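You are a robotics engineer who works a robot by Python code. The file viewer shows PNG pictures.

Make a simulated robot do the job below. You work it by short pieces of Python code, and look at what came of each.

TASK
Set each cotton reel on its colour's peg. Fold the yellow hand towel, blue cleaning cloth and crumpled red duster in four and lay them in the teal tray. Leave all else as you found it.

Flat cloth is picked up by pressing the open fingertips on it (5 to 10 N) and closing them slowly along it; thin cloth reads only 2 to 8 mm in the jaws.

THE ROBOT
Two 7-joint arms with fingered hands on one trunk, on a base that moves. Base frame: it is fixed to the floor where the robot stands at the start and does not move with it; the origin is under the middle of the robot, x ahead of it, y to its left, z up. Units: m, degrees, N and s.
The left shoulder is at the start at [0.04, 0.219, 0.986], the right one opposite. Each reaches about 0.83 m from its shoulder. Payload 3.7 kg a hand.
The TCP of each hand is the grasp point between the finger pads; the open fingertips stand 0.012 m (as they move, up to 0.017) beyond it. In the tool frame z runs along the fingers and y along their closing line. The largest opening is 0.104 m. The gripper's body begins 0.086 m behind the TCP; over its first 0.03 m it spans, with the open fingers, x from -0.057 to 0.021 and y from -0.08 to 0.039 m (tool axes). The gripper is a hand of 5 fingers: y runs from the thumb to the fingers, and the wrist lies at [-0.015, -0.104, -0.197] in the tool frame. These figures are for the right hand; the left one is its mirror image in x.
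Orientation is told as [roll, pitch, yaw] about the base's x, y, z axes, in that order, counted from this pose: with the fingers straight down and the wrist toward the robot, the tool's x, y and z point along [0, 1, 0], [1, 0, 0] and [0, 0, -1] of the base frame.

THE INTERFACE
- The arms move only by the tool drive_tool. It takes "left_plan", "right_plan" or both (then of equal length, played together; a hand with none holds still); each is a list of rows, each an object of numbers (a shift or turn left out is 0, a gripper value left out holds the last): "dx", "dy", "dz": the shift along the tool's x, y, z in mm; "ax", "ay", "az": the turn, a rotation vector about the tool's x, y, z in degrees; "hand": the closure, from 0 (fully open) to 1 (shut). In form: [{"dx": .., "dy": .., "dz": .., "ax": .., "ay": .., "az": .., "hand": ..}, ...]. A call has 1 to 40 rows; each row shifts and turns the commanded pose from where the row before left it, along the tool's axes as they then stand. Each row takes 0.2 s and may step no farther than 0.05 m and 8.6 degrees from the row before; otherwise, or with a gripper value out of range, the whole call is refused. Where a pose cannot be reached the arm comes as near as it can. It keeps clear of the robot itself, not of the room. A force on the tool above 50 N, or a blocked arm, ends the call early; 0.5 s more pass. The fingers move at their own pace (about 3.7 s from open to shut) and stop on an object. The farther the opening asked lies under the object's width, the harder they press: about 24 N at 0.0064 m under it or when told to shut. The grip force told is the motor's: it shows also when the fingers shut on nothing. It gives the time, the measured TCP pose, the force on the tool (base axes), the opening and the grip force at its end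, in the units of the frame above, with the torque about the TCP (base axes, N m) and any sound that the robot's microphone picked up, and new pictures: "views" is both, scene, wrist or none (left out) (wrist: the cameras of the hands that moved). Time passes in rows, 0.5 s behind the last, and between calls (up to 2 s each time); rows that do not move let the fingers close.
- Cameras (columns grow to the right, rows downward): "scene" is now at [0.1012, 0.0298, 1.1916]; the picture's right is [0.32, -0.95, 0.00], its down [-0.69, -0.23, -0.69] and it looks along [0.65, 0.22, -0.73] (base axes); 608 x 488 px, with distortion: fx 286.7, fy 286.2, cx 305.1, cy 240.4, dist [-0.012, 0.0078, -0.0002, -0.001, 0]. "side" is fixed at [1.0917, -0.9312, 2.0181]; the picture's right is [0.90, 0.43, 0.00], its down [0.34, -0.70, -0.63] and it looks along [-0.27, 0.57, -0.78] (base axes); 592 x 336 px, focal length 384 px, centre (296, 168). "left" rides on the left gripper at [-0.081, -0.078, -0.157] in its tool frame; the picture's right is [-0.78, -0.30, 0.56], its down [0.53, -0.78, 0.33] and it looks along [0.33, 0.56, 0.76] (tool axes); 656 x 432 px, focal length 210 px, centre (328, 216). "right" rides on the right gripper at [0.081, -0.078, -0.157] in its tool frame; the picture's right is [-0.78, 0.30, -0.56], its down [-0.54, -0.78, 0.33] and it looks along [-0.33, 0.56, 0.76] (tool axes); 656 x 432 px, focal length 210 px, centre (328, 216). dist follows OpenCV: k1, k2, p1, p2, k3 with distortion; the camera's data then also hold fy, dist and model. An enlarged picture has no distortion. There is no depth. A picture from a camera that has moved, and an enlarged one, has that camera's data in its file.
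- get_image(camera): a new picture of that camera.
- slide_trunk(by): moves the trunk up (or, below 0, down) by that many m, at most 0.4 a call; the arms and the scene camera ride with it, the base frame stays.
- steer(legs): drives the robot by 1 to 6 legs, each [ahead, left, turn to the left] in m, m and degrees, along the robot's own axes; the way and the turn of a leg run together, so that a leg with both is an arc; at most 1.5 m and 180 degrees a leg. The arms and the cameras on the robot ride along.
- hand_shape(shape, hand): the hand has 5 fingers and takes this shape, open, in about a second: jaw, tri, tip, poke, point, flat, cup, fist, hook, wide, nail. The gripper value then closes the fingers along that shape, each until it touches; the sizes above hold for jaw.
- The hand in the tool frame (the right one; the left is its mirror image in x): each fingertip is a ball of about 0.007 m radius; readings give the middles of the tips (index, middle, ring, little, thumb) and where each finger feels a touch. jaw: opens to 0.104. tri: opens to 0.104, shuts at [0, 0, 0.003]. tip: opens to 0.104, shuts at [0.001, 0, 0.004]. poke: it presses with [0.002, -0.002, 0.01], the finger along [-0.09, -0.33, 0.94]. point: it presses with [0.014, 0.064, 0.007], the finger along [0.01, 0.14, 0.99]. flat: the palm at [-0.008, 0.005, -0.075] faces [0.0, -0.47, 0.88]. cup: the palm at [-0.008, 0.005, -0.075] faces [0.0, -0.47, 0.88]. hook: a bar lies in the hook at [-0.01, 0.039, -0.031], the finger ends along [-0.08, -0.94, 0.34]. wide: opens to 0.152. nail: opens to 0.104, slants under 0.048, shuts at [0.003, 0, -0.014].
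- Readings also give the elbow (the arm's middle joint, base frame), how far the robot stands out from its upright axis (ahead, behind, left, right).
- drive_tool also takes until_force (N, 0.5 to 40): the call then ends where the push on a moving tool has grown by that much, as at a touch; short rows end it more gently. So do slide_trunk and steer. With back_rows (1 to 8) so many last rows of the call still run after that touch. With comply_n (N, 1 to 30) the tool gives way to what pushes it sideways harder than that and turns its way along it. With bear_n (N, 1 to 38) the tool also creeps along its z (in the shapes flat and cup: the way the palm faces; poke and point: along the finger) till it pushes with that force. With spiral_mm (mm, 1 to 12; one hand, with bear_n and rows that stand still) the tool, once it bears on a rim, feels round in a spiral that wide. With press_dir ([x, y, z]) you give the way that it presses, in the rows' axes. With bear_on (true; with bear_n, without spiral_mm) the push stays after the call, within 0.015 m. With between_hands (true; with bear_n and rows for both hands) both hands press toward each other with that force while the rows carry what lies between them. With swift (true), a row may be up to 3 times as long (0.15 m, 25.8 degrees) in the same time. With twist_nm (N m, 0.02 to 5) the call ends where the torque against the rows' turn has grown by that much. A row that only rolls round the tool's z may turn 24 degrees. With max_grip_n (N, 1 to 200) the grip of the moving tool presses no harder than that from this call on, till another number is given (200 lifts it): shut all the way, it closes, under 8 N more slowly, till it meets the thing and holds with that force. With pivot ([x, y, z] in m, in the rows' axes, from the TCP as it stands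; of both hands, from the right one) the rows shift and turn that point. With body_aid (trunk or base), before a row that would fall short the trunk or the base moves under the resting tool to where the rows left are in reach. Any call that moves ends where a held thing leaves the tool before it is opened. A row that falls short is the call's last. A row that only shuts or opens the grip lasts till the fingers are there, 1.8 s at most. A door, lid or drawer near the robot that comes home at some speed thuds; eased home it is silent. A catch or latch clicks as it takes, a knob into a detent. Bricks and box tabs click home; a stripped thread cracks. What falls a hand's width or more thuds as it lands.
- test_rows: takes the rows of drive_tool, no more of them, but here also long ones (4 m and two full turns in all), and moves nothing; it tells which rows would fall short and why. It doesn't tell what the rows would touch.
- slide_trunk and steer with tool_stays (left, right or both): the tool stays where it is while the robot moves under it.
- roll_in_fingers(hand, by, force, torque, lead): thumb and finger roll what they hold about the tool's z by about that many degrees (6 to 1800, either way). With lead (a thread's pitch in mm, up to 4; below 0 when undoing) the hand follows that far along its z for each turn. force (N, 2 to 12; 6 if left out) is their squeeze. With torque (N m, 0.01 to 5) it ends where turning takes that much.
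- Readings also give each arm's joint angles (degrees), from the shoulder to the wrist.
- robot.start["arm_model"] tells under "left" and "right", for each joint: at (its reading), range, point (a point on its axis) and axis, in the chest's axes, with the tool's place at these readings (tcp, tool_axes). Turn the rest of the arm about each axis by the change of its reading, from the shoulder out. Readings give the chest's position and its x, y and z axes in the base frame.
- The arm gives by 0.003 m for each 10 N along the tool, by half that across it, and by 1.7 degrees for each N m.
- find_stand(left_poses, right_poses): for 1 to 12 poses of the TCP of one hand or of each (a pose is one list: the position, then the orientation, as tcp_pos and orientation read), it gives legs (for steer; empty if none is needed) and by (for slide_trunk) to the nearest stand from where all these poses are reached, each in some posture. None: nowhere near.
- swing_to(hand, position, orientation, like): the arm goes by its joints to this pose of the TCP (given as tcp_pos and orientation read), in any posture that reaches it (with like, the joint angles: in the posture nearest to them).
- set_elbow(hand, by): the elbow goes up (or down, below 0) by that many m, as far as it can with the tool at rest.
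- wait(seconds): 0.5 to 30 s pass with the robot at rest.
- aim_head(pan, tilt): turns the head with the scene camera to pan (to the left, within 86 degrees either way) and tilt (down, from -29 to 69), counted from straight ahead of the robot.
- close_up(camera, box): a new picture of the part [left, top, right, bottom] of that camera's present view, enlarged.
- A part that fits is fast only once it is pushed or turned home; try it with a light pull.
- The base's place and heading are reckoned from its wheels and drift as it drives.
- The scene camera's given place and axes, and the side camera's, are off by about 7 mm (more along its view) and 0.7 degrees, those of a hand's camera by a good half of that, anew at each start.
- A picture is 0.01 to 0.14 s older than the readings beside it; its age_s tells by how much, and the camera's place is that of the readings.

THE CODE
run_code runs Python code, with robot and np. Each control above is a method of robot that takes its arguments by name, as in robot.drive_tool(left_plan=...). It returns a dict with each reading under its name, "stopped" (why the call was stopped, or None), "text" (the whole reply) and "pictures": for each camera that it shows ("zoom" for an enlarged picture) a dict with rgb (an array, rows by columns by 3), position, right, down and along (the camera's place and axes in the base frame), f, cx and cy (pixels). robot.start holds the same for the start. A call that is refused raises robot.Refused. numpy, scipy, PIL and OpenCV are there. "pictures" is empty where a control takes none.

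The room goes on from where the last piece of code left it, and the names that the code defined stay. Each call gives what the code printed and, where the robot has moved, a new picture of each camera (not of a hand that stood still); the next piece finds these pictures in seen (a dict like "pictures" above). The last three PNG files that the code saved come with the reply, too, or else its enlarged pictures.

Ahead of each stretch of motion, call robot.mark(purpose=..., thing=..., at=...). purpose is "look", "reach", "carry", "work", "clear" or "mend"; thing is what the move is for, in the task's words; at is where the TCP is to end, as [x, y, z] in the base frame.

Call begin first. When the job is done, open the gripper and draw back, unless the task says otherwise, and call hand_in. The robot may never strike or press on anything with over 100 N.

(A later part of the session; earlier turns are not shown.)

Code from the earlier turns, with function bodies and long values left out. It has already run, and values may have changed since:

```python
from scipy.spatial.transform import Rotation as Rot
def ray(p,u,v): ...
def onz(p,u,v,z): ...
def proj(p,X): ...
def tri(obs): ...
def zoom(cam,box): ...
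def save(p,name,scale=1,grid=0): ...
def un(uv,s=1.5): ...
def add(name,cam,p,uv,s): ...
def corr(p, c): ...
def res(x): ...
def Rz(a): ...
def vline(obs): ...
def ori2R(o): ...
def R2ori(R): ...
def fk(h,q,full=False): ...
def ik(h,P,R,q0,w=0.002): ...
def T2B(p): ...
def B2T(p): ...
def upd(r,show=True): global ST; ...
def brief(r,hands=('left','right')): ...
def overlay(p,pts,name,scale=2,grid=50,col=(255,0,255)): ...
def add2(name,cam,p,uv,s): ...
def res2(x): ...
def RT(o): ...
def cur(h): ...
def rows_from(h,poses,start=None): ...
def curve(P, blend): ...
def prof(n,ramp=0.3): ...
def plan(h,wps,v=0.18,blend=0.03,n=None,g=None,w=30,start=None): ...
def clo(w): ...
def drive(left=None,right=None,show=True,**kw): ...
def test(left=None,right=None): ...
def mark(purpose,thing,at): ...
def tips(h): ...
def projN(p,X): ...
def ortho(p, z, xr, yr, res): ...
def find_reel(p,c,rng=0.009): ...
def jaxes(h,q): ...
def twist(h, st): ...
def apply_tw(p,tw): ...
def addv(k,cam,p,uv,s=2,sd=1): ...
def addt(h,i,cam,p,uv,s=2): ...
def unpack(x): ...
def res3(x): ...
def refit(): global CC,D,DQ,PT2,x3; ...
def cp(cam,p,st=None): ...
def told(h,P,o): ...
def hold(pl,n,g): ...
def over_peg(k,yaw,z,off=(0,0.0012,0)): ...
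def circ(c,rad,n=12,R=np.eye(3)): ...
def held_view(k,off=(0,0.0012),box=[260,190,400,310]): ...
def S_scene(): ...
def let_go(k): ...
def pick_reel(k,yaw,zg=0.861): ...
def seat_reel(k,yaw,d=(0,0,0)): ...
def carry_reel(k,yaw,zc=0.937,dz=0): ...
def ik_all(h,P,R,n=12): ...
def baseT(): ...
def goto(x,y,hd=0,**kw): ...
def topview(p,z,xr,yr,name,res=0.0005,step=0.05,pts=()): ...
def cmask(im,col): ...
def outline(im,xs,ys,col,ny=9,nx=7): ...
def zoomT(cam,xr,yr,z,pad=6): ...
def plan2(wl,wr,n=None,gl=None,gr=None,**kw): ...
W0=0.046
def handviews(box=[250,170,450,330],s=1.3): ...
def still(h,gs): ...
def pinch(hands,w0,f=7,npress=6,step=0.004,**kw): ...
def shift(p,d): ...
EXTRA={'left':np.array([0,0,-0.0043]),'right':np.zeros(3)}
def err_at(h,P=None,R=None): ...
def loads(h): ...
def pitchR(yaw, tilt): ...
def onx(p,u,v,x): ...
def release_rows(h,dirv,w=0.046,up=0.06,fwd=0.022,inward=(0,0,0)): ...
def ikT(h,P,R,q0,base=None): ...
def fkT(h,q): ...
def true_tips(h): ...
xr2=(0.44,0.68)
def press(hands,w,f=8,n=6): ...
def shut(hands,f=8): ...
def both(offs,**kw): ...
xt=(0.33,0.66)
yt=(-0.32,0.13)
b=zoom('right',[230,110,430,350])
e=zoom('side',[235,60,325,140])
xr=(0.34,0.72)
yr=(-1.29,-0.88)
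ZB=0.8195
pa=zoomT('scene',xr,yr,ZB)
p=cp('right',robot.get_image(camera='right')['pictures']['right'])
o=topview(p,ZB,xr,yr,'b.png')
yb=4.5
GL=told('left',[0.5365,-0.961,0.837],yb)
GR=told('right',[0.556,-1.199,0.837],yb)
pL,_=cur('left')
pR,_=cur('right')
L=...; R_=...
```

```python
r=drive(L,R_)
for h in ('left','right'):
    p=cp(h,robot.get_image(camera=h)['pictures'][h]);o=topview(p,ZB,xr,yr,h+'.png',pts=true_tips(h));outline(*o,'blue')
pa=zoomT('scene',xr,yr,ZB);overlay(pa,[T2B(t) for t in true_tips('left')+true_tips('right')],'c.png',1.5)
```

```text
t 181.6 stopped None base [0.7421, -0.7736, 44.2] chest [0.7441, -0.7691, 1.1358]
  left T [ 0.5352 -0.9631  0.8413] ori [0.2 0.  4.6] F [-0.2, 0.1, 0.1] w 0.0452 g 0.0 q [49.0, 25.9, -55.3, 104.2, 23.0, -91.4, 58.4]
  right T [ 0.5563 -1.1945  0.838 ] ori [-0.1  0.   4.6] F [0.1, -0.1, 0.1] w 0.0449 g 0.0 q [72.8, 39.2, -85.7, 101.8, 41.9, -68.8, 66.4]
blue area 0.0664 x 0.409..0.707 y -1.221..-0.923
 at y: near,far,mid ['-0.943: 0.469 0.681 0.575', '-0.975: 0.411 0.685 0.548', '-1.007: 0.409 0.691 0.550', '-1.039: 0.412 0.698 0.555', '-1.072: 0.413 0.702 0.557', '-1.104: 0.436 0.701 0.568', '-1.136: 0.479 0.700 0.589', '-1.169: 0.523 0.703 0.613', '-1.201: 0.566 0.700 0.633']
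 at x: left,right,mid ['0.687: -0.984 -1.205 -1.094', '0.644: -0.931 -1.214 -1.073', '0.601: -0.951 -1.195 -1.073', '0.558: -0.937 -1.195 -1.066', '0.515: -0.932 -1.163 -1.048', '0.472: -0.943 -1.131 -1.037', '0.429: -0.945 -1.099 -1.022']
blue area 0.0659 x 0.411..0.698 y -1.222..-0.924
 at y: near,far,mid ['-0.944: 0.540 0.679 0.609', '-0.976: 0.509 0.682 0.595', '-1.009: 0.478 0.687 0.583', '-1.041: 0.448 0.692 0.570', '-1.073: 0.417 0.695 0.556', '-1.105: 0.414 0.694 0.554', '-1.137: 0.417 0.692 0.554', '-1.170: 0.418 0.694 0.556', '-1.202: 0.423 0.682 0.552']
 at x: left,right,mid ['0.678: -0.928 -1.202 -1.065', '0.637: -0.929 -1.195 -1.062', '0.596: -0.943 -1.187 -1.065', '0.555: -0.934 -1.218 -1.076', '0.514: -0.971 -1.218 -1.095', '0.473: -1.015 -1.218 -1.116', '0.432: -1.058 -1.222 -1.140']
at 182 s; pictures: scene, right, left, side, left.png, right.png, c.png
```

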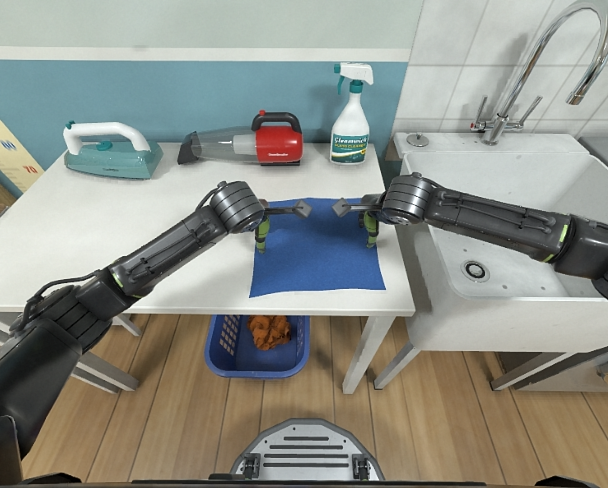

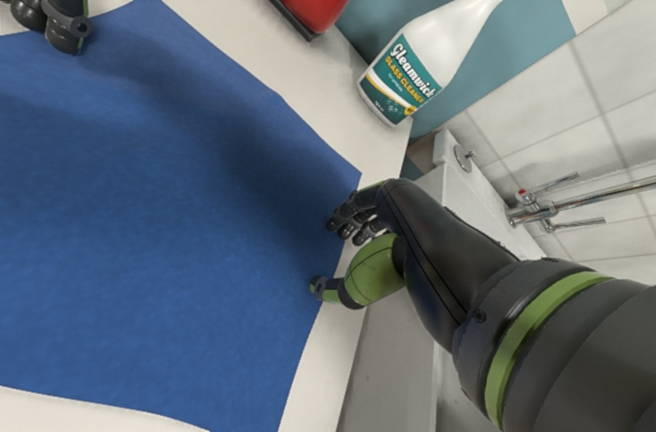

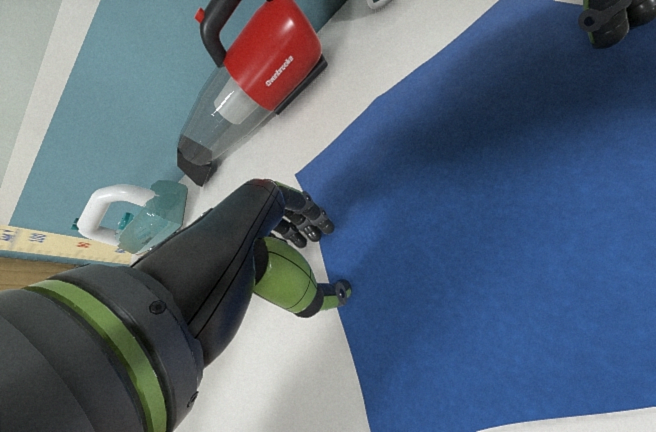

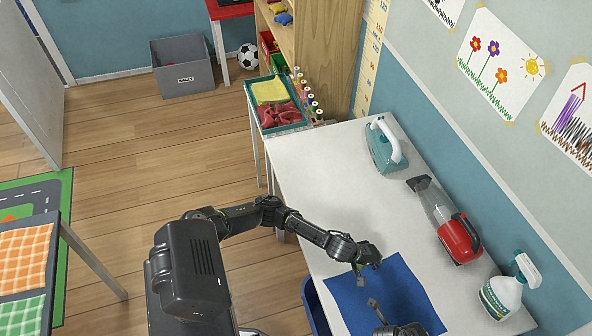

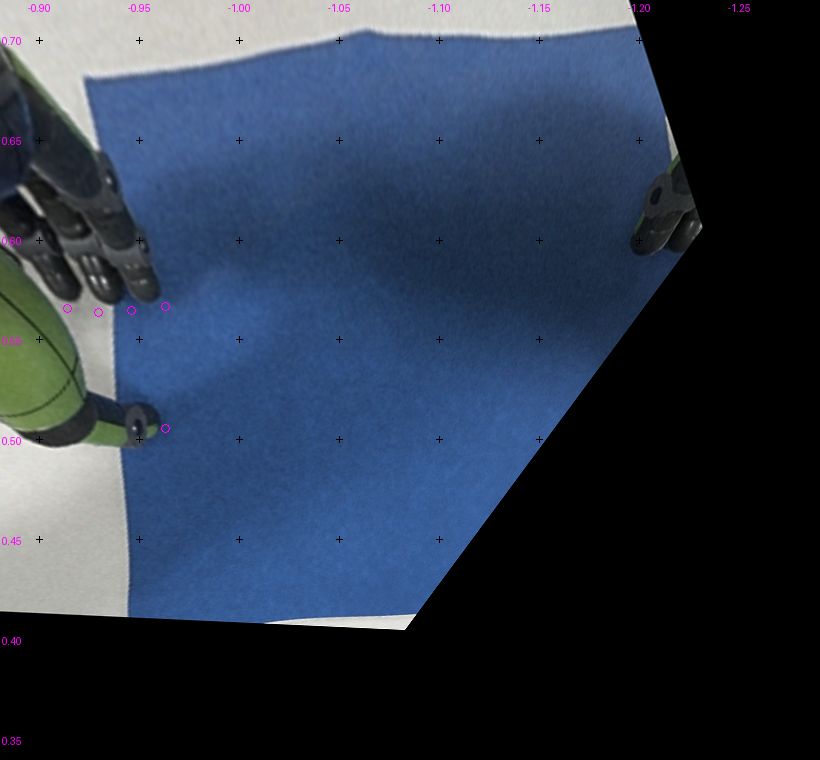

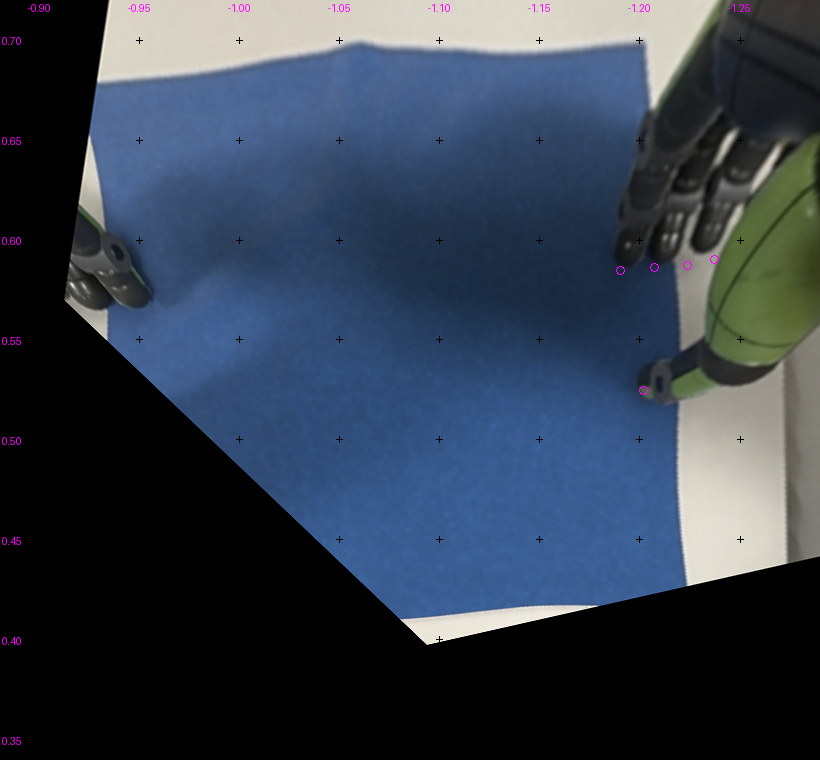

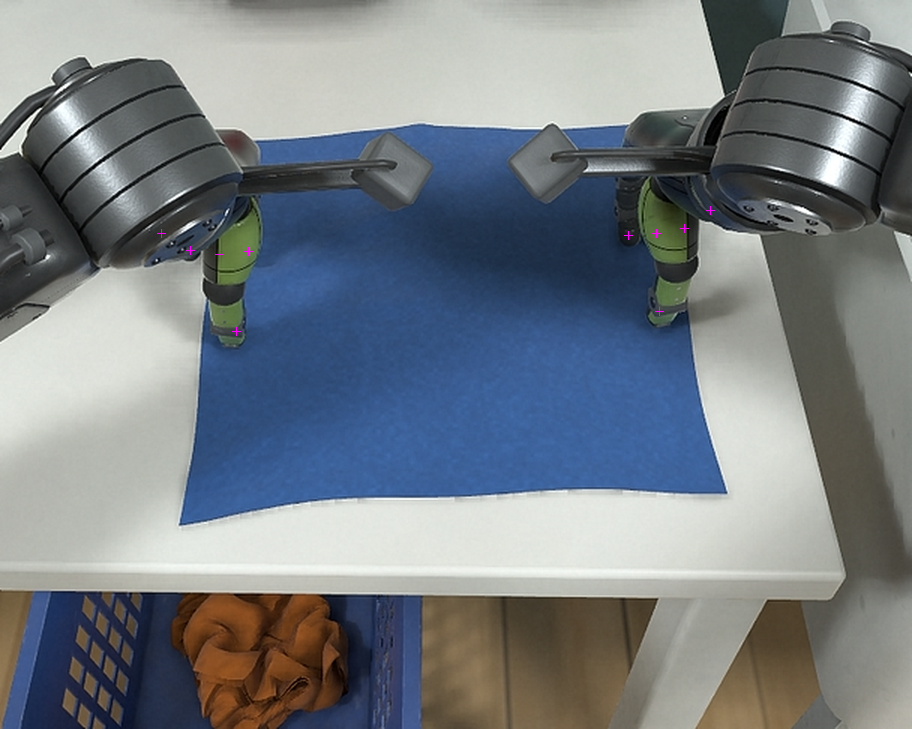

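```python
r=press(['left','right'],W0,f=7.5)
if min(r['left_ft_force'][2],r['right_ft_force'][2])>5:
    r=shut(['left','right'],f=7.5)
pa=zoomT('scene',xr,yr,ZB);o=topview(pa,ZB,xr,yr,'c.png');outline(*o,'blue')
handviews([270,190,420,330],1.1)
```

```text
t 183.3 stopped None base [0.7421, -0.7736, 44.2] chest [0.7424, -0.7709, 1.1359]
  left T [ 0.5359 -0.963   0.8358] ori [ 0.1 -0.4  4.7] F [-0.8, 0.3, 10.4] w 0.0452 g 0.1 q [48.4, 25.8, -55.5, 103.3, 22.2, -90.1, 58.4]
  right T [ 0.5572 -1.1943  0.8321] ori [-0.1 -0.1  4.6] F [-0.5, -1.5, 7.6] w 0.0459 g 0.0 q [72.0, 38.8, -85.8, 100.7, 41.3, -67.9, 66.3]
left F(T) [-0.1769  0.4972  5.26  ] F now [-0.3756  0.7674 10.4   ] M tool [ 0.2408 -0.0012  0.0104] tips [[-0.0058, 0.03, 0.0035], [0.0113, 0.0294, 0.0045], [0.0281, 0.0296, 0.0003], [0.043, 0.0328, -0.0121], [-0.0009, -0.0308, 0.0027]]
right F(T) [-0.4932 -0.3182  4.95  ] F now [-1.3935 -0.7471  7.6   ] M tool [ 0.0714 -0.0105  0.0199] tips [[0.006, 0.0286, 0.0042], [-0.0112, 0.03, 0.004], [-0.0277, 0.0297, 0.0003], [-0.0415, 0.0315, -0.0122], [-0.0001, -0.0317, 0.0033]]
t 186.5 stopped None base [0.7421, -0.7736, 44.2] chest [0.7424, -0.7709, 1.1359]
  left T [ 0.5351 -0.9629  0.8361] ori [ 0.2 -0.2  4.6] F [-1.3, -0.5, 6.8] w 0.0 g 24.3 q [48.4, 25.8, -55.4, 103.5, 22.4, -90.3, 58.3]
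  right T [ 0.5569 -1.1934  0.8322] ori [ 0.  -0.2  4.6] F [-0.8, -1.8, 8.5] w 0.0 g 24.3 q [72.0, 38.7, -85.8, 100.8, 41.1, -67.9, 66.4]
left F(T) [-1.2852 -0.0791  7.16  ] F now [-1.2884  0.5292  6.8   ] M tool [ 0.0289 -0.0127  0.0301] tips [[-0.005, 0.0018, 0.0036], [0.0072, 0.0007, 0.0041], [0.028, 0.0, -0.0003], [0.0427, 0.0022, -0.0117], [0.0005, -0.009, 0.004]]
right F(T) [-1.6592  0.1366  6.9   ] F now [-1.8176 -0.7592  8.5   ] M tool [ 0.0758  0.0394 -0.0199] tips [[0.0072, 0.0032, 0.0041], [-0.0117, -0.0005, 0.0031], [-0.0277, -0.0012, -0.0001], [-0.0419, 0.0028, -0.0127], [-0.0001, -0.0087, 0.0027]]
blue area 0.0507 x 0.414..0.665 y -1.223..-0.938
 at y: near,far,mid ['-0.958: 0.417 0.522 0.470', '-0.989: 0.425 0.623 0.524', '-1.019: 0.431 0.627 0.529', '-1.050: 0.433 0.608 0.520', '-1.080: 0.433 0.665 0.549', '-1.111: 0.436 0.663 0.550', '-1.141: 0.440 0.616 0.528', '-1.172: 0.441 0.639 0.540', '-1.202: 0.440 0.544 0.492']
 at x: left,right,mid ['0.645: -1.072 -1.120 -1.096', '0.610: -0.965 -1.188 -1.076', '0.575: -0.967 -1.186 -1.076', '0.540: -0.939 -1.216 -1.078', '0.505: -0.942 -1.216 -1.079', '0.470: -0.944 -1.219 -1.082', '0.435: -0.944 -1.098 -1.021']
at 187 s; pictures: scene, right, left, side, c.png, a.png, b.png
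```

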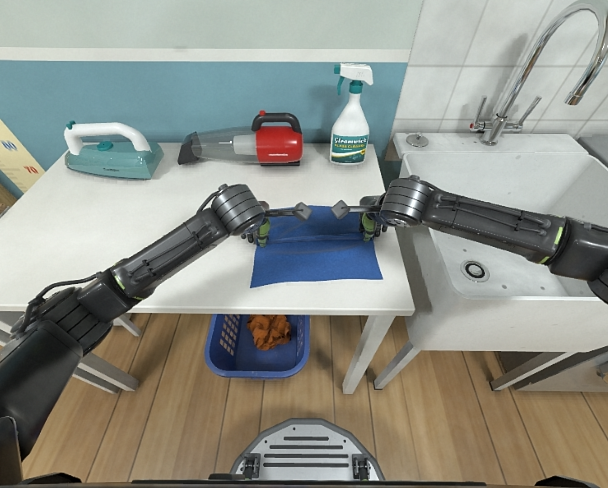

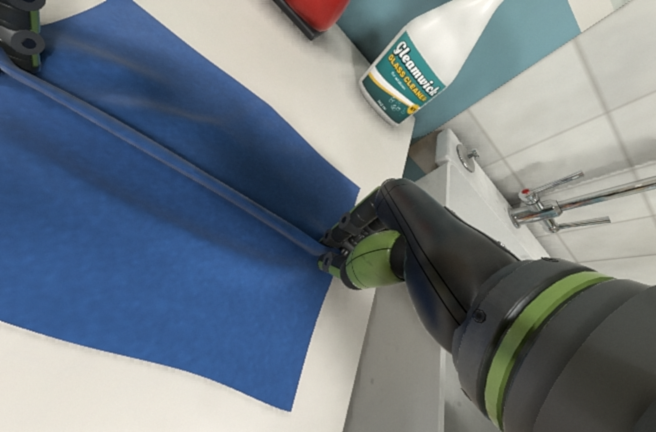

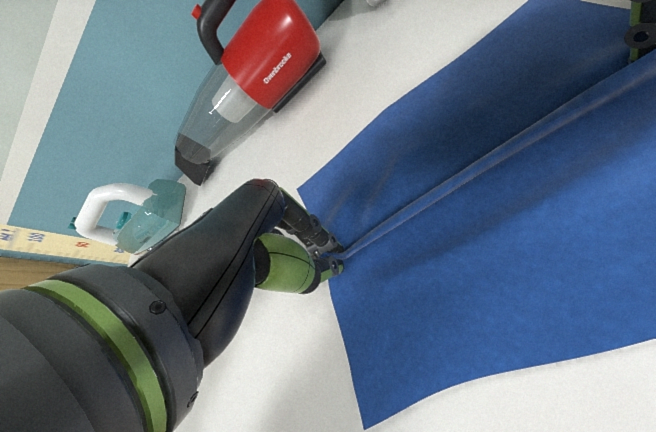

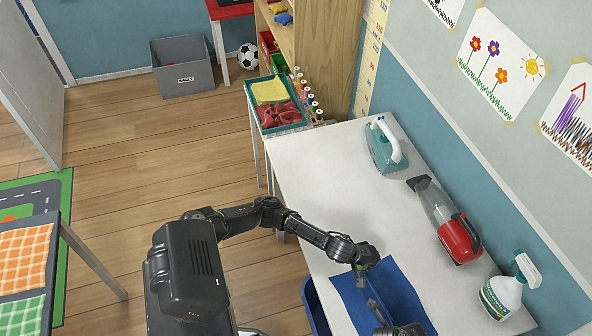

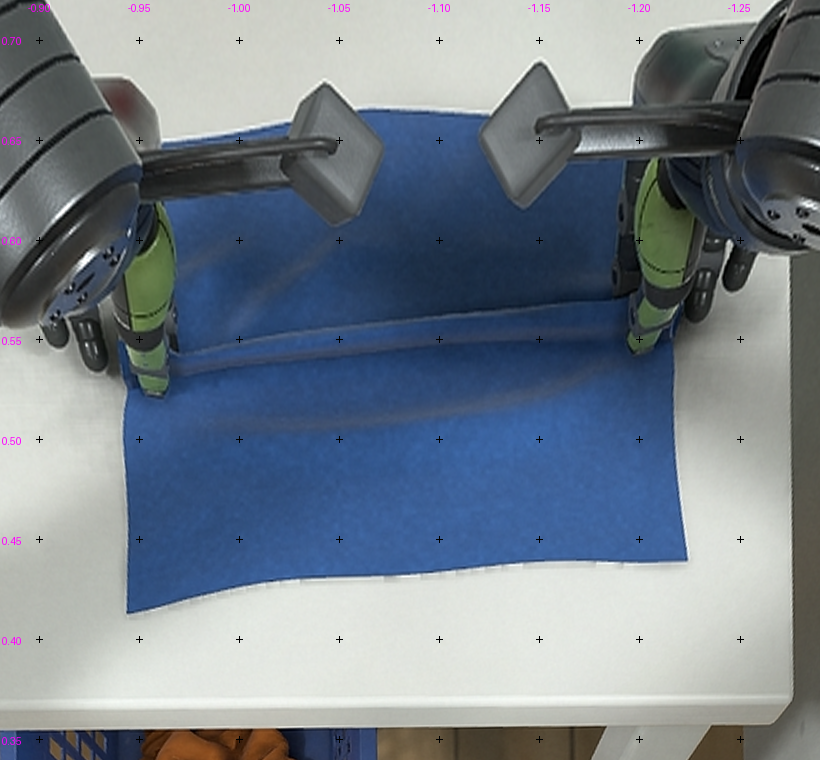

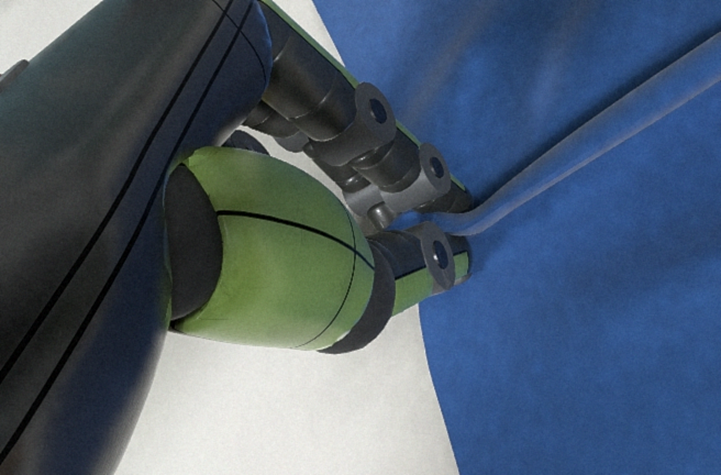

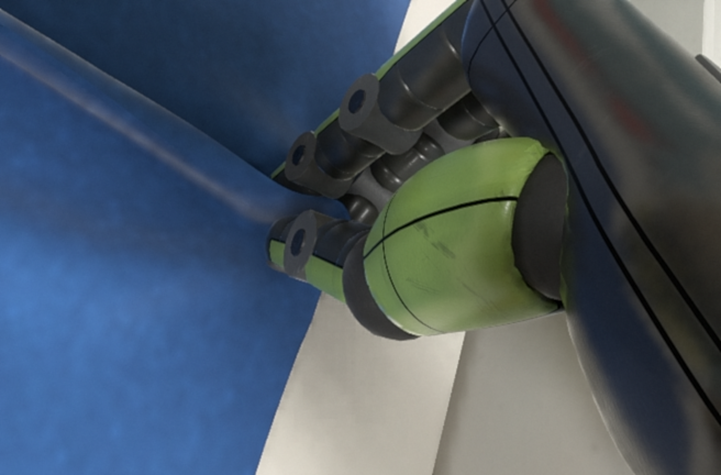

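```python
mark('work','blue cleaning cloth',[0.605,-1.195,0.838])
L,R_=plan2([([0.53,-0.9625,0.94],2),([0.455,-0.962,0.986],0)],[([0.54,-1.1945,0.936],2),([0.455,-1.1955,0.982],0)],v=0.1,gl=1.0,gr=1.0,blend=0.06)
test(L,R_)
r=drive(L,R_)
a=zoom('scene',[200,170,420,330]);save(a,'a.png',1.6)
```

```text
every row is in reach
left fingertips at the last pose, as now bent (base frame): [[0.997, -0.389, 0.979], [0.987, -0.38, 0.978], [0.973, -0.366, 0.982], [0.964, -0.353, 0.994], [0.985, -0.392, 0.979]]
right fingertips at the last pose, as now bent (base frame): [[1.15, -0.55, 0.973], [1.16, -0.566, 0.974], [1.171, -0.578, 0.977], [1.182, -0.587, 0.989], [1.146, -0.564, 0.974]]
t 189.6 stopped None base [0.7421, -0.7736, 44.2] chest [0.7436, -0.7693, 1.1353]
  left T [ 0.456  -0.9619  0.9821] ori [-0.3  0.2 -0.2] F [0.1, 0.2, -0.2] w 0.0 g 24.0 q [68.8, 32.9, -56.4, 124.3, 47.7, -108.3, 68.8]
  right T [ 0.4553 -1.1955  0.9775] ori [ 0.   0.2 -0.4] F [-0.2, 0.4, -0.3] w 0.0 g 24.2 q [85.7, 44.5, -76.3, 127.0, 57.1, -94.6, 78.8]
at 190 s; pictures: scene, right, left, side, a.png
```

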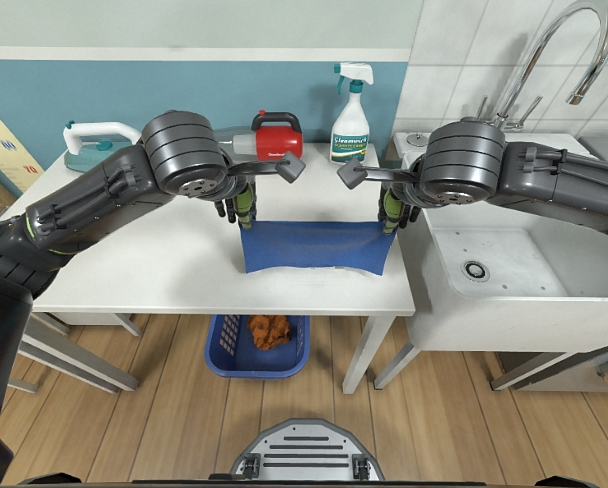

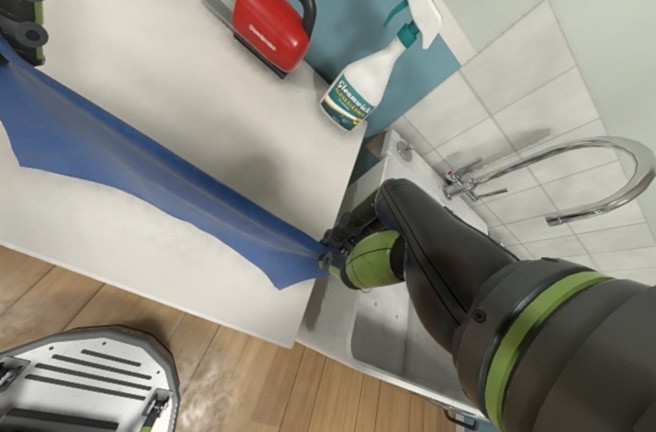

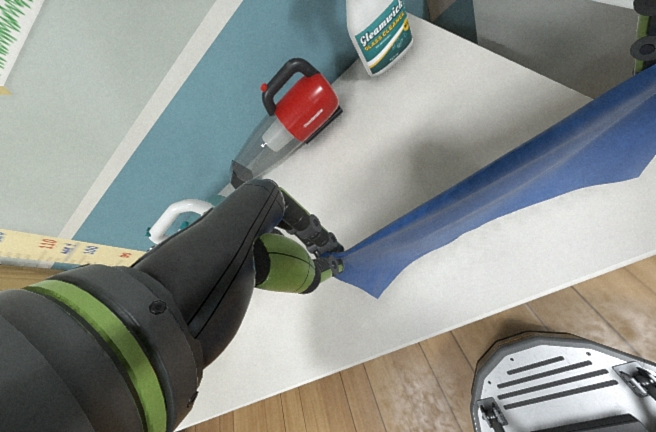

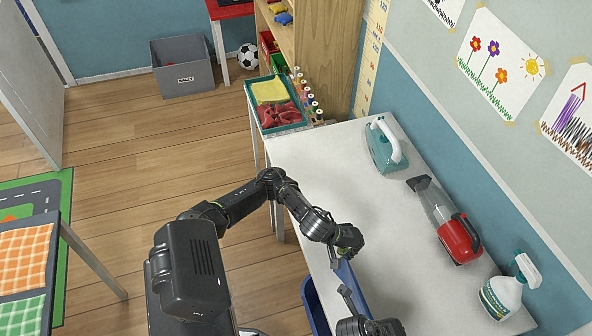

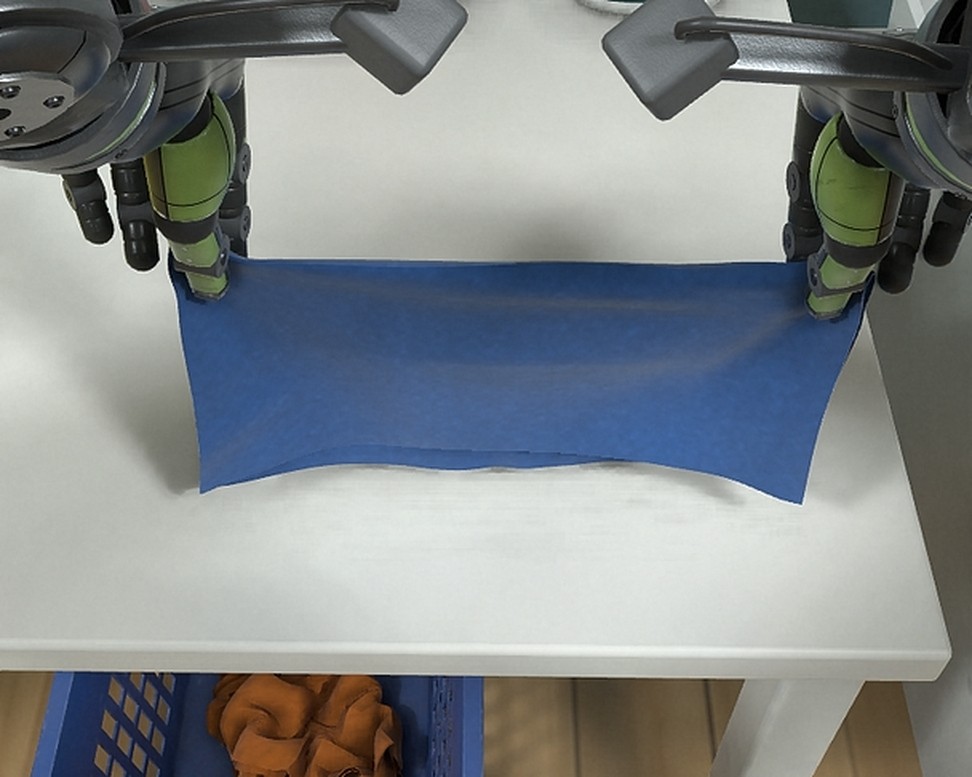

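```python
yl,yrr=-0.962,-1.1955
pathxz=[(0.482,0.956),(0.596,0.851),(0.613,0.8385)]
L,R_=plan2([([x,yl,z+0.0043],0) for x,z in pathxz],[([x,yrr,z+0.0005],0) for x,z in pathxz],v=0.1,gl=1.0,gr=1.0,blend=0.03)
r=drive(L,R_)
pa=zoomT('scene',xr,yr,ZB);o=topview(pa,ZB+0.002,xr,yr,'a.png');outline(*o,'blue');
```

```text
t 195.0 stopped None base [0.7421, -0.7736, 44.2] chest [0.7445, -0.7688, 1.1362]
  left T [ 0.6124 -0.9619  0.8432] ori [-0.1  0.   0. ] F [0.7, -1.3, 0.2] w 0.0 g 24.0 q [62.4, 24.9, -65.5, 84.8, 34.6, -75.4, 53.3]
  right T [ 0.6132 -1.1949  0.8389] ori [ 0.1 -0.2  0.3] F [-1.7, 1.1, 0.2] w 0.0 g 23.8 q [73.5, 32.7, -83.8, 87.4, 43.6, -66.7, 62.8]
blue area 0.0380 x 0.488..0.638 y -1.222..-0.934
 at y: near,far,mid ['-0.954: 0.496 0.606 0.551', '-0.985: 0.495 0.631 0.563', '-1.016: 0.492 0.631 0.562', '-1.047: 0.489 0.631 0.560', '-1.078: 0.488 0.633 0.560', '-1.108: 0.491 0.633 0.562', '-1.139: 0.495 0.632 0.563', '-1.170: 0.496 0.635 0.565', '-1.201: 0.496 0.605 0.550']
 at x: left,right,mid ['0.618: -0.937 -1.218 -1.078', '0.600: -0.940 -1.217 -1.078', '0.581: -0.939 -1.216 -1.078', '0.563: -0.939 -1.214 -1.077', '0.545: -0.939 -1.213 -1.076', '0.526: -0.937 -1.213 -1.075', '0.508: -0.935 -1.214 -1.075']
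at 195 s; pictures: scene, right, left, side, a.png
```

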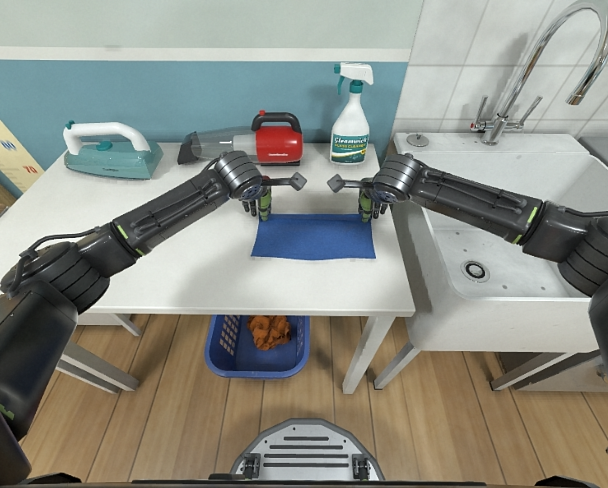

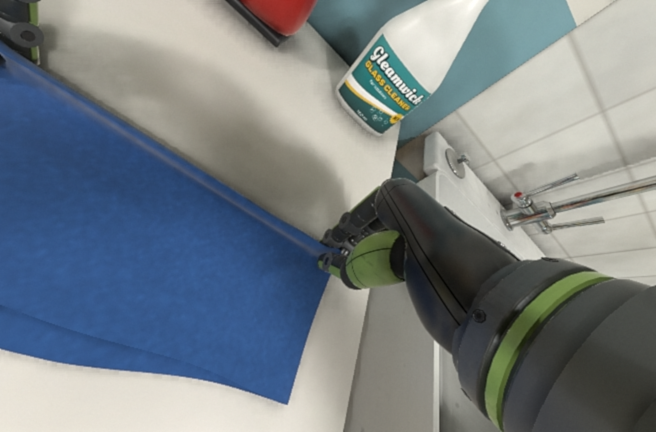

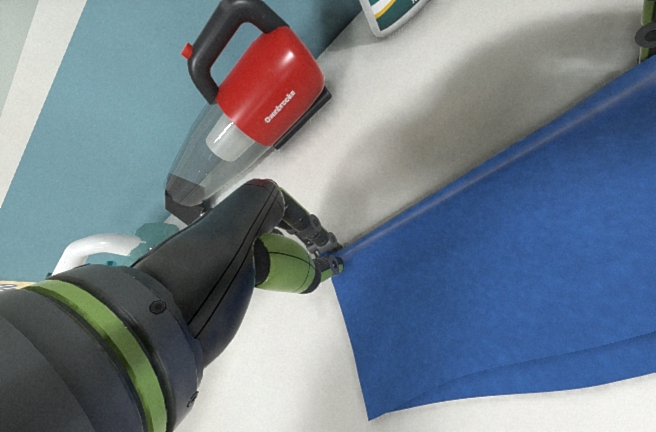

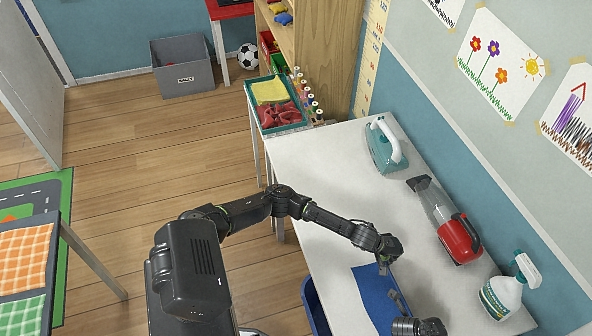

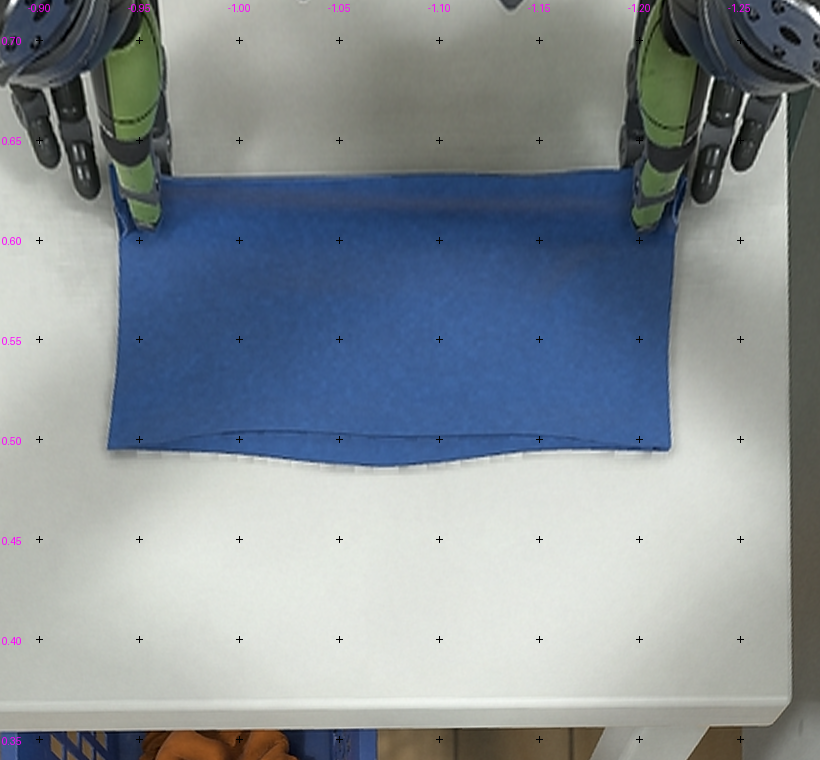

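```python
mark('clear','blue cleaning cloth',cur('right')[0]+[0.022,0,0.06])
r=drive(release_rows('left',[1,0,0],inward=(0,-0.001,0)),release_rows('right',[1,0,0],inward=(0,0.001,0)))
pa=zoomT('scene',xr,yr,ZB);o=topview(pa,ZB+0.002,xr,yr,'a.png');outline(*o,'blue');
p=cp('right',robot.get_image(camera='right')['pictures']['right']);o=topview(p,ZB+0.002,xr,yr,'b.png');outline(*o,'blue');
```

```text
t 198.1 stopped None base [0.7421, -0.7736, 44.2] chest [0.7446, -0.7687, 1.1357]
  left T [ 0.6345 -0.9623  0.9032] ori [-0.1  0.  -0.1] F [0.0, 0.2, -0.3] w 0.0455 g 0.0 q [69.7, 23.0, -64.0, 80.9, 40.1, -79.0, 49.4]
  right T [ 0.635  -1.1947  0.8989] ori [ 0.  -0.2  0.3] F [0.0, 0.0, 0.0] w 0.0459 g 0.0 q [80.0, 31.1, -81.6, 83.8, 50.3, -70.2, 57.4]
blue area 0.0403 x 0.491..0.648 y -1.219..-0.933
 at y: near,far,mid ['-0.953: 0.501 0.643 0.572', '-0.983: 0.499 0.642 0.570', '-1.014: 0.497 0.641 0.569', '-1.045: 0.493 0.641 0.567', '-1.076: 0.492 0.641 0.566', '-1.107: 0.494 0.641 0.567', '-1.137: 0.498 0.641 0.570', '-1.168: 0.500 0.639 0.569', '-1.199: 0.499 0.641 0.570']
 at x: left,right,mid ['0.628: -0.938 -1.219 -1.078', '0.609: -0.939 -1.217 -1.078', '0.589: -0.939 -1.216 -1.077', '0.570: -0.939 -1.214 -1.077', '0.550: -0.938 -1.213 -1.076', '0.531: -0.936 -1.212 -1.074', '0.512: -0.934 -1.213 -1.074']
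blue area 0.0330 x 0.493..0.642 y -1.217..-0.927
 at y: near,far,mid ['-0.947: 0.602 0.640 0.621', '-0.978: 0.568 0.639 0.603', '-1.009: 0.534 0.638 0.586', '-1.041: 0.499 0.638 0.568', '-1.072: 0.493 0.639 0.566', '-1.103: 0.496 0.639 0.568', '-1.134: 0.501 0.638 0.569', '-1.165: 0.503 0.638 0.570', '-1.196: 0.502 0.640 0.571']
 at x: left,right,mid ['0.622: -0.931 -1.216 -1.073', '0.604: -0.946 -1.213 -1.080', '0.586: -0.962 -1.212 -1.087', '0.568: -0.978 -1.210 -1.094', '0.550: -0.995 -1.210 -1.102', '0.532: -1.011 -1.210 -1.110', '0.514: -1.027 -1.210 -1.119']
at 198 s; pictures: scene, right, left, side, a.png, b.png
```

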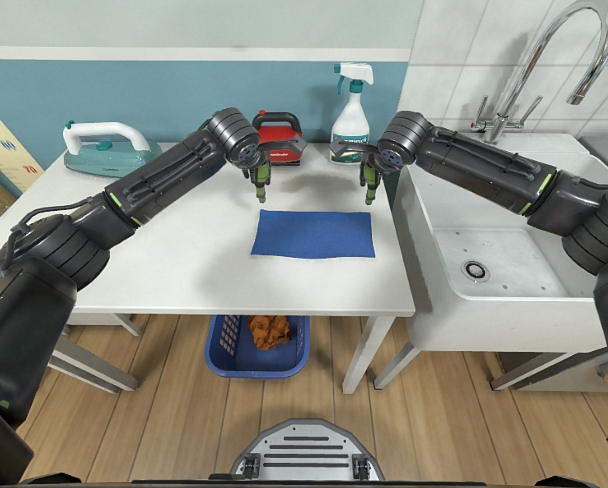

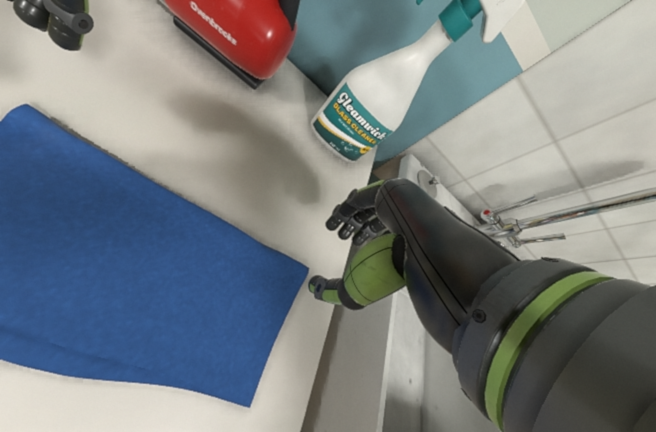

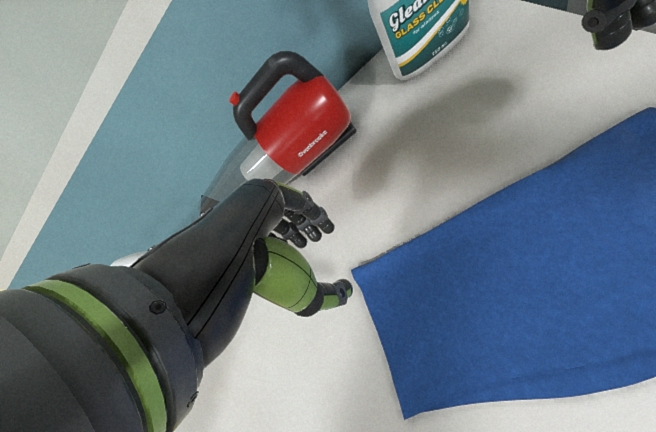

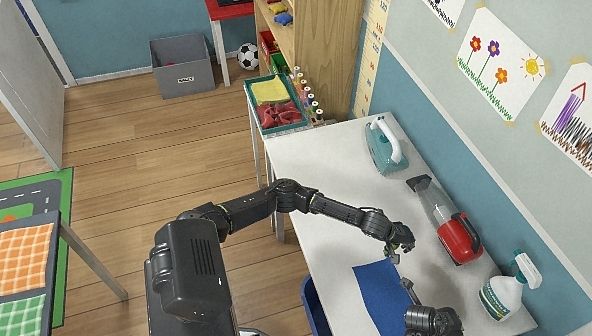

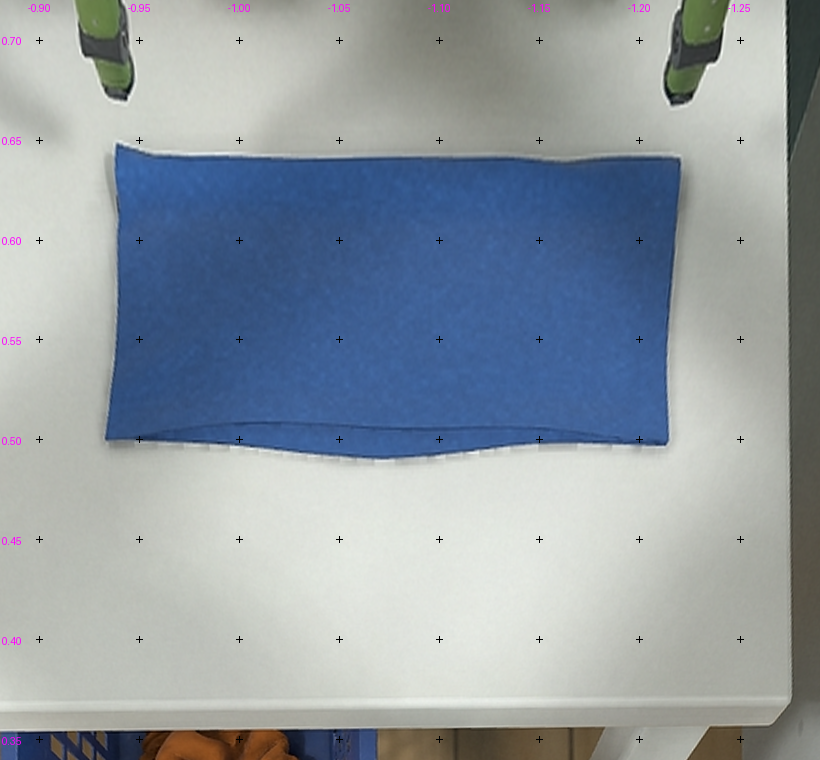

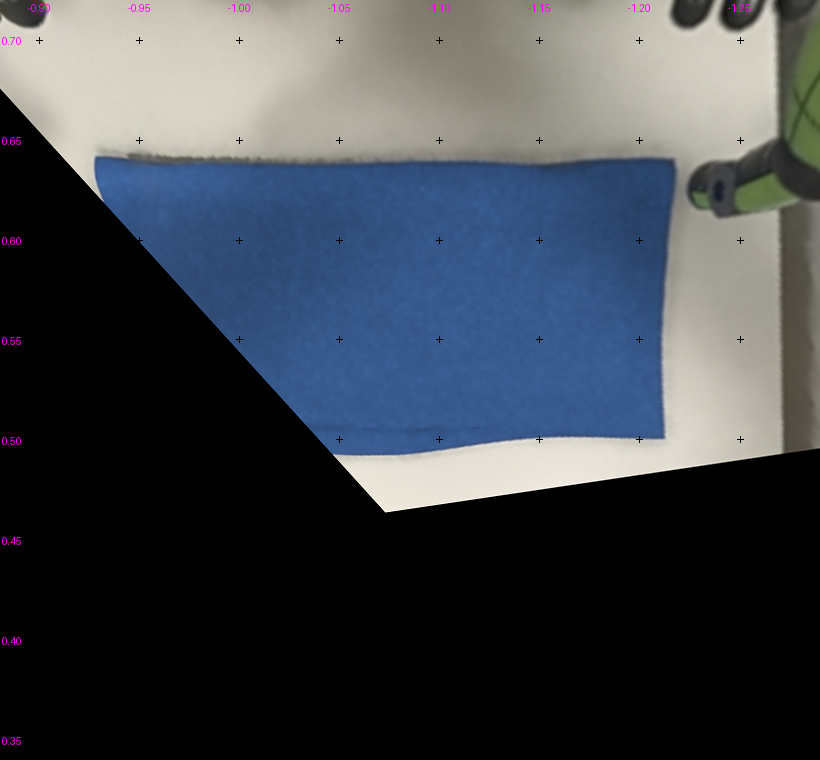

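```python
def to_facing(xn,xf,yn,yf,zh,w,run=True):
    GL=told('left',[xf,yf,zh],-90);GR=told('right',[xn,yn,zh],90);pL,_=cur('left');pR,_=cur('right')
    L,R_=plan2([([GL[0]+0.003,GL[1]+0.085,pL[2]],-58),(GL+[0,0.012,0.04],-88),(GL,-90)],[([GR[0]+0.008,GR[1]-0.09,pR[2]],58),(GR+[0,-0.012,0.04],88),(GR,90)],gl=clo(w),gr=clo(w),v=0.15,w=38,blend=0.04,n=19)
    print([max(np.degrees(Rot.from_matrix(a[1].T@b[1]).magnitude()) for a,b in zip(X[:-1],X[1:])) for X in (L,R_)])
    t=robot.test_rows(left_plan=rows_from('left',L),right_plan=rows_from('right',R_))['text'];print(t.split('\n')[0])
    if run and t.startswith('every row'): return drive(L,R_)
    print(t)
mark('reach','blue cleaning cloth',[0.525,-1.0745,0.832])
r=to_facing(0.525,0.620,-1.0745,-1.078,0.839,W0)
pa=zoomT('scene',xr,yr,ZB);overlay(pa,[T2B(t) for t in true_tips('left')+true_tips('right')],'c.png',1.5)
```

```text
[np.float64(6.862982473519762), np.float64(6.856391082186562)]
every row is in reach
t 203.1 stopped None base [0.7421, -0.7736, 44.2] chest [0.745, -0.7685, 1.1367]
  left T [ 0.6202 -1.0817  0.8442] ori [  0.    0.4 -90. ] F [-0.1, 0.3, -0.1] w 0.0455 g 0.0 q [74.8, -3.7, -56.9, 23.2, 87.8, -75.5, -73.0]
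  right T [ 0.5247 -1.0702  0.8408] ori [ 0.2  0.  89.8] F [-0.3, -0.1, 0.0] w 0.0459 g 0.0 q [72.0, 23.4, -78.8, 75.8, 98.2, -61.4, -44.8]
at 203 s; pictures: scene, right, left, side, c.png
```

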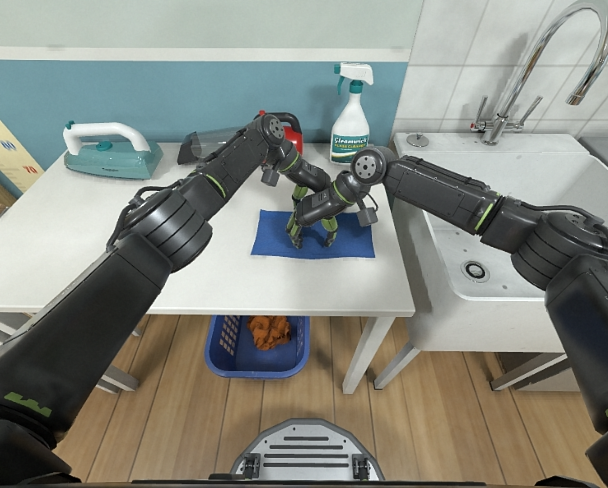

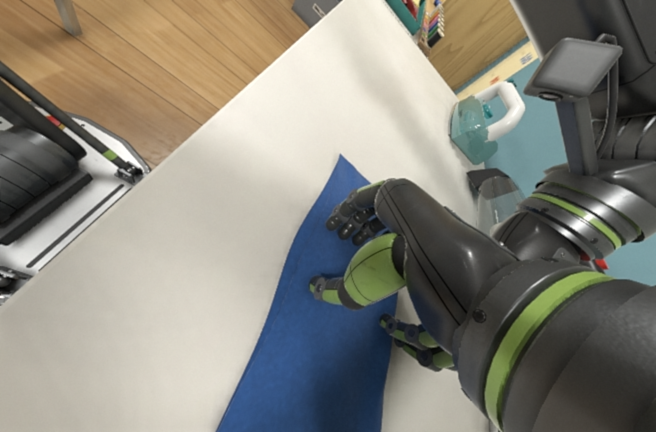

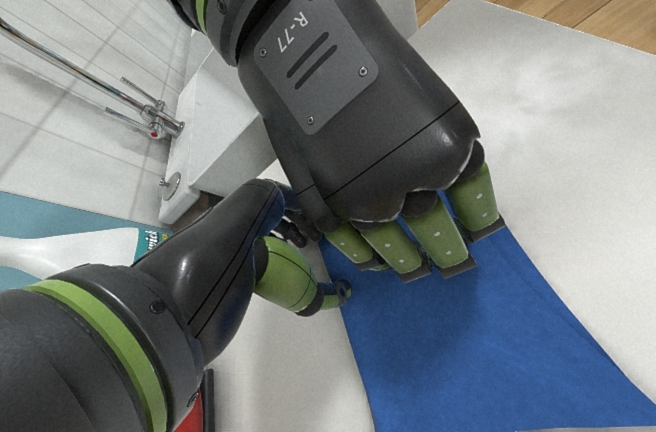

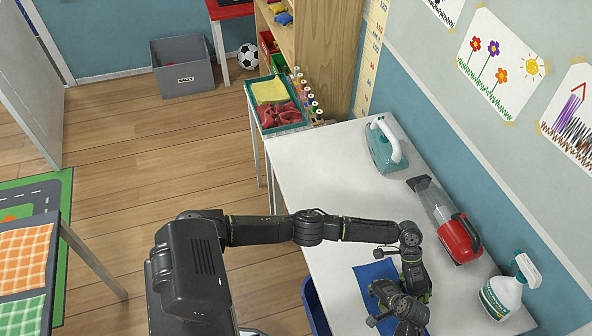

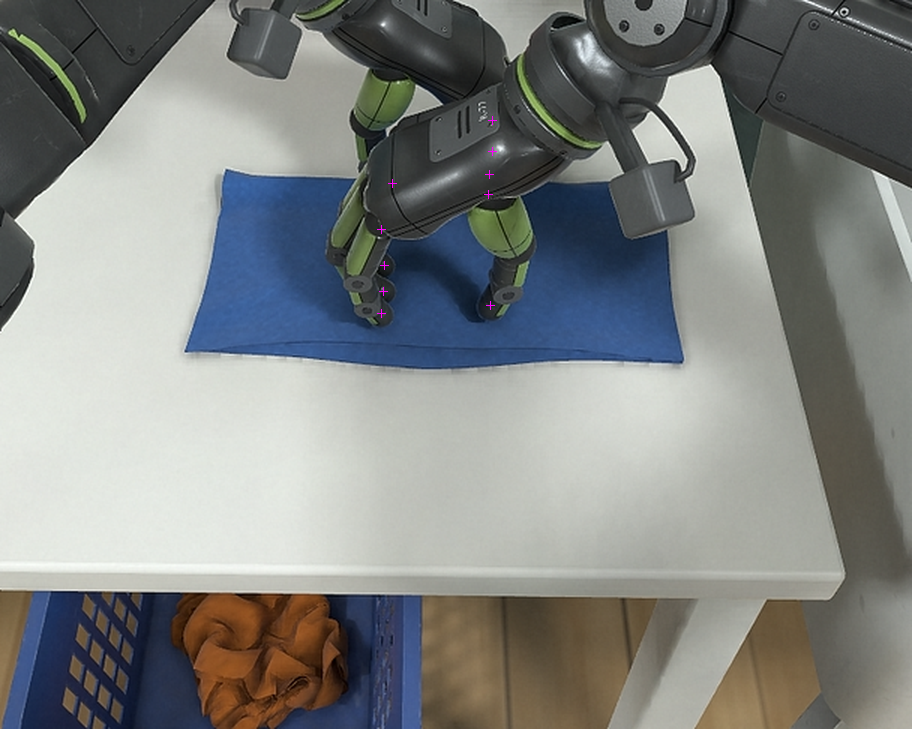

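```python
r=press(['left','right'],W0)
if min(r['left_ft_force'][2],r['right_ft_force'][2])>5:
    r=shut(['left','right'])
pa=zoomT('scene',xr2,yr,ZB);save(pa,'a.png',1.7)
b=zoom('right',[240,170,420,370]);save(b,'b.png',1.5)
c=zoom('left',[270,190,420,330]);save(c,'c.png',1.2)
```

```text
t 204.8 stopped None base [0.7421, -0.7736, 44.2] chest [0.7436, -0.7702, 1.1369]
  left T [ 0.6194 -1.0833  0.8366] ori [  0.2  -0.2 -90. ] F [0.2, 0.1, 7.2] w 0.0455 g 0.1 q [74.7, -5.1, -56.2, 19.8, 88.1, -74.7, -75.7]
  right T [ 0.5246 -1.0695  0.8334] ori [ 0.1 -0.5 89.8] F [-0.3, -0.9, 9.0] w 0.0459 g 0.0 q [70.9, 23.1, -78.6, 74.8, 98.2, -60.7, -46.0]
left F(T) [0.1171 0.1094 4.78  ] F now [ 0.2141 -0.0646  7.2   ] M tool [-0.2415 -0.0357  0.009 ] tips [[-0.0063, 0.0289, 0.0047], [0.0108, 0.0301, 0.0044], [0.0282, 0.0322, 0.001], [0.0427, 0.0319, -0.0121], [0.0008, -0.0306, 0.0038]]
right F(T) [-0.3724 -0.336   5.27  ] F now [-0.8361 -0.4483  9.    ] M tool [-0.0702  0.0164 -0.01  ] tips [[0.0058, 0.0291, 0.0045], [-0.0105, 0.0298, 0.0047], [-0.0275, 0.0301, 0.0012], [-0.043, 0.0322, -0.0126], [-0.0001, -0.0312, 0.0029]]
t 207.8 stopped None base [0.7422, -0.7736, 44.2] chest [0.744, -0.7699, 1.1368]
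  left T [ 0.6198 -1.0832  0.8373] ori [  0.2   0.1 -89.9] F [0.3, 0.6, 7.5] w 0.0 g 24.4 q [74.7, -5.0, -56.4, 20.2, 87.8, -74.8, -75.1]
  right T [ 0.5254 -1.0697  0.8338] ori [-0.  -0.3 89.7] F [1.6, 0.6, 8.8] w 0.0 g 23.6 q [71.0, 23.0, -78.6, 74.8, 97.9, -60.8, -45.7]
left F(T) [-0.868  -0.3219  8.62  ] F now [0.6301 0.2302 7.5   ] M tool [-0.0848  0.0022 -0.0103] tips [[-0.007, 0.0076, 0.0054], [0.01, 0.0021, 0.0041], [0.0274, 0.0004, -0.0003], [0.0419, 0.002, -0.0118], [-0.0033, -0.0062, 0.0036]]
right F(T) [ 1.9468 -0.2982  8.47  ] F now [ 1.5752 -0.6625  8.8   ] M tool [-0.0269  0.0434 -0.0098] tips [[0.0071, 0.0041, 0.0048], [-0.0105, 0.0039, 0.0042], [-0.0265, 0.0014, 0.0007], [-0.0416, 0.0024, -0.0116], [-0.001, -0.0098, 0.0025]]
at 208 s; pictures: scene, right, left, side, a.png, b.png, c.png
```

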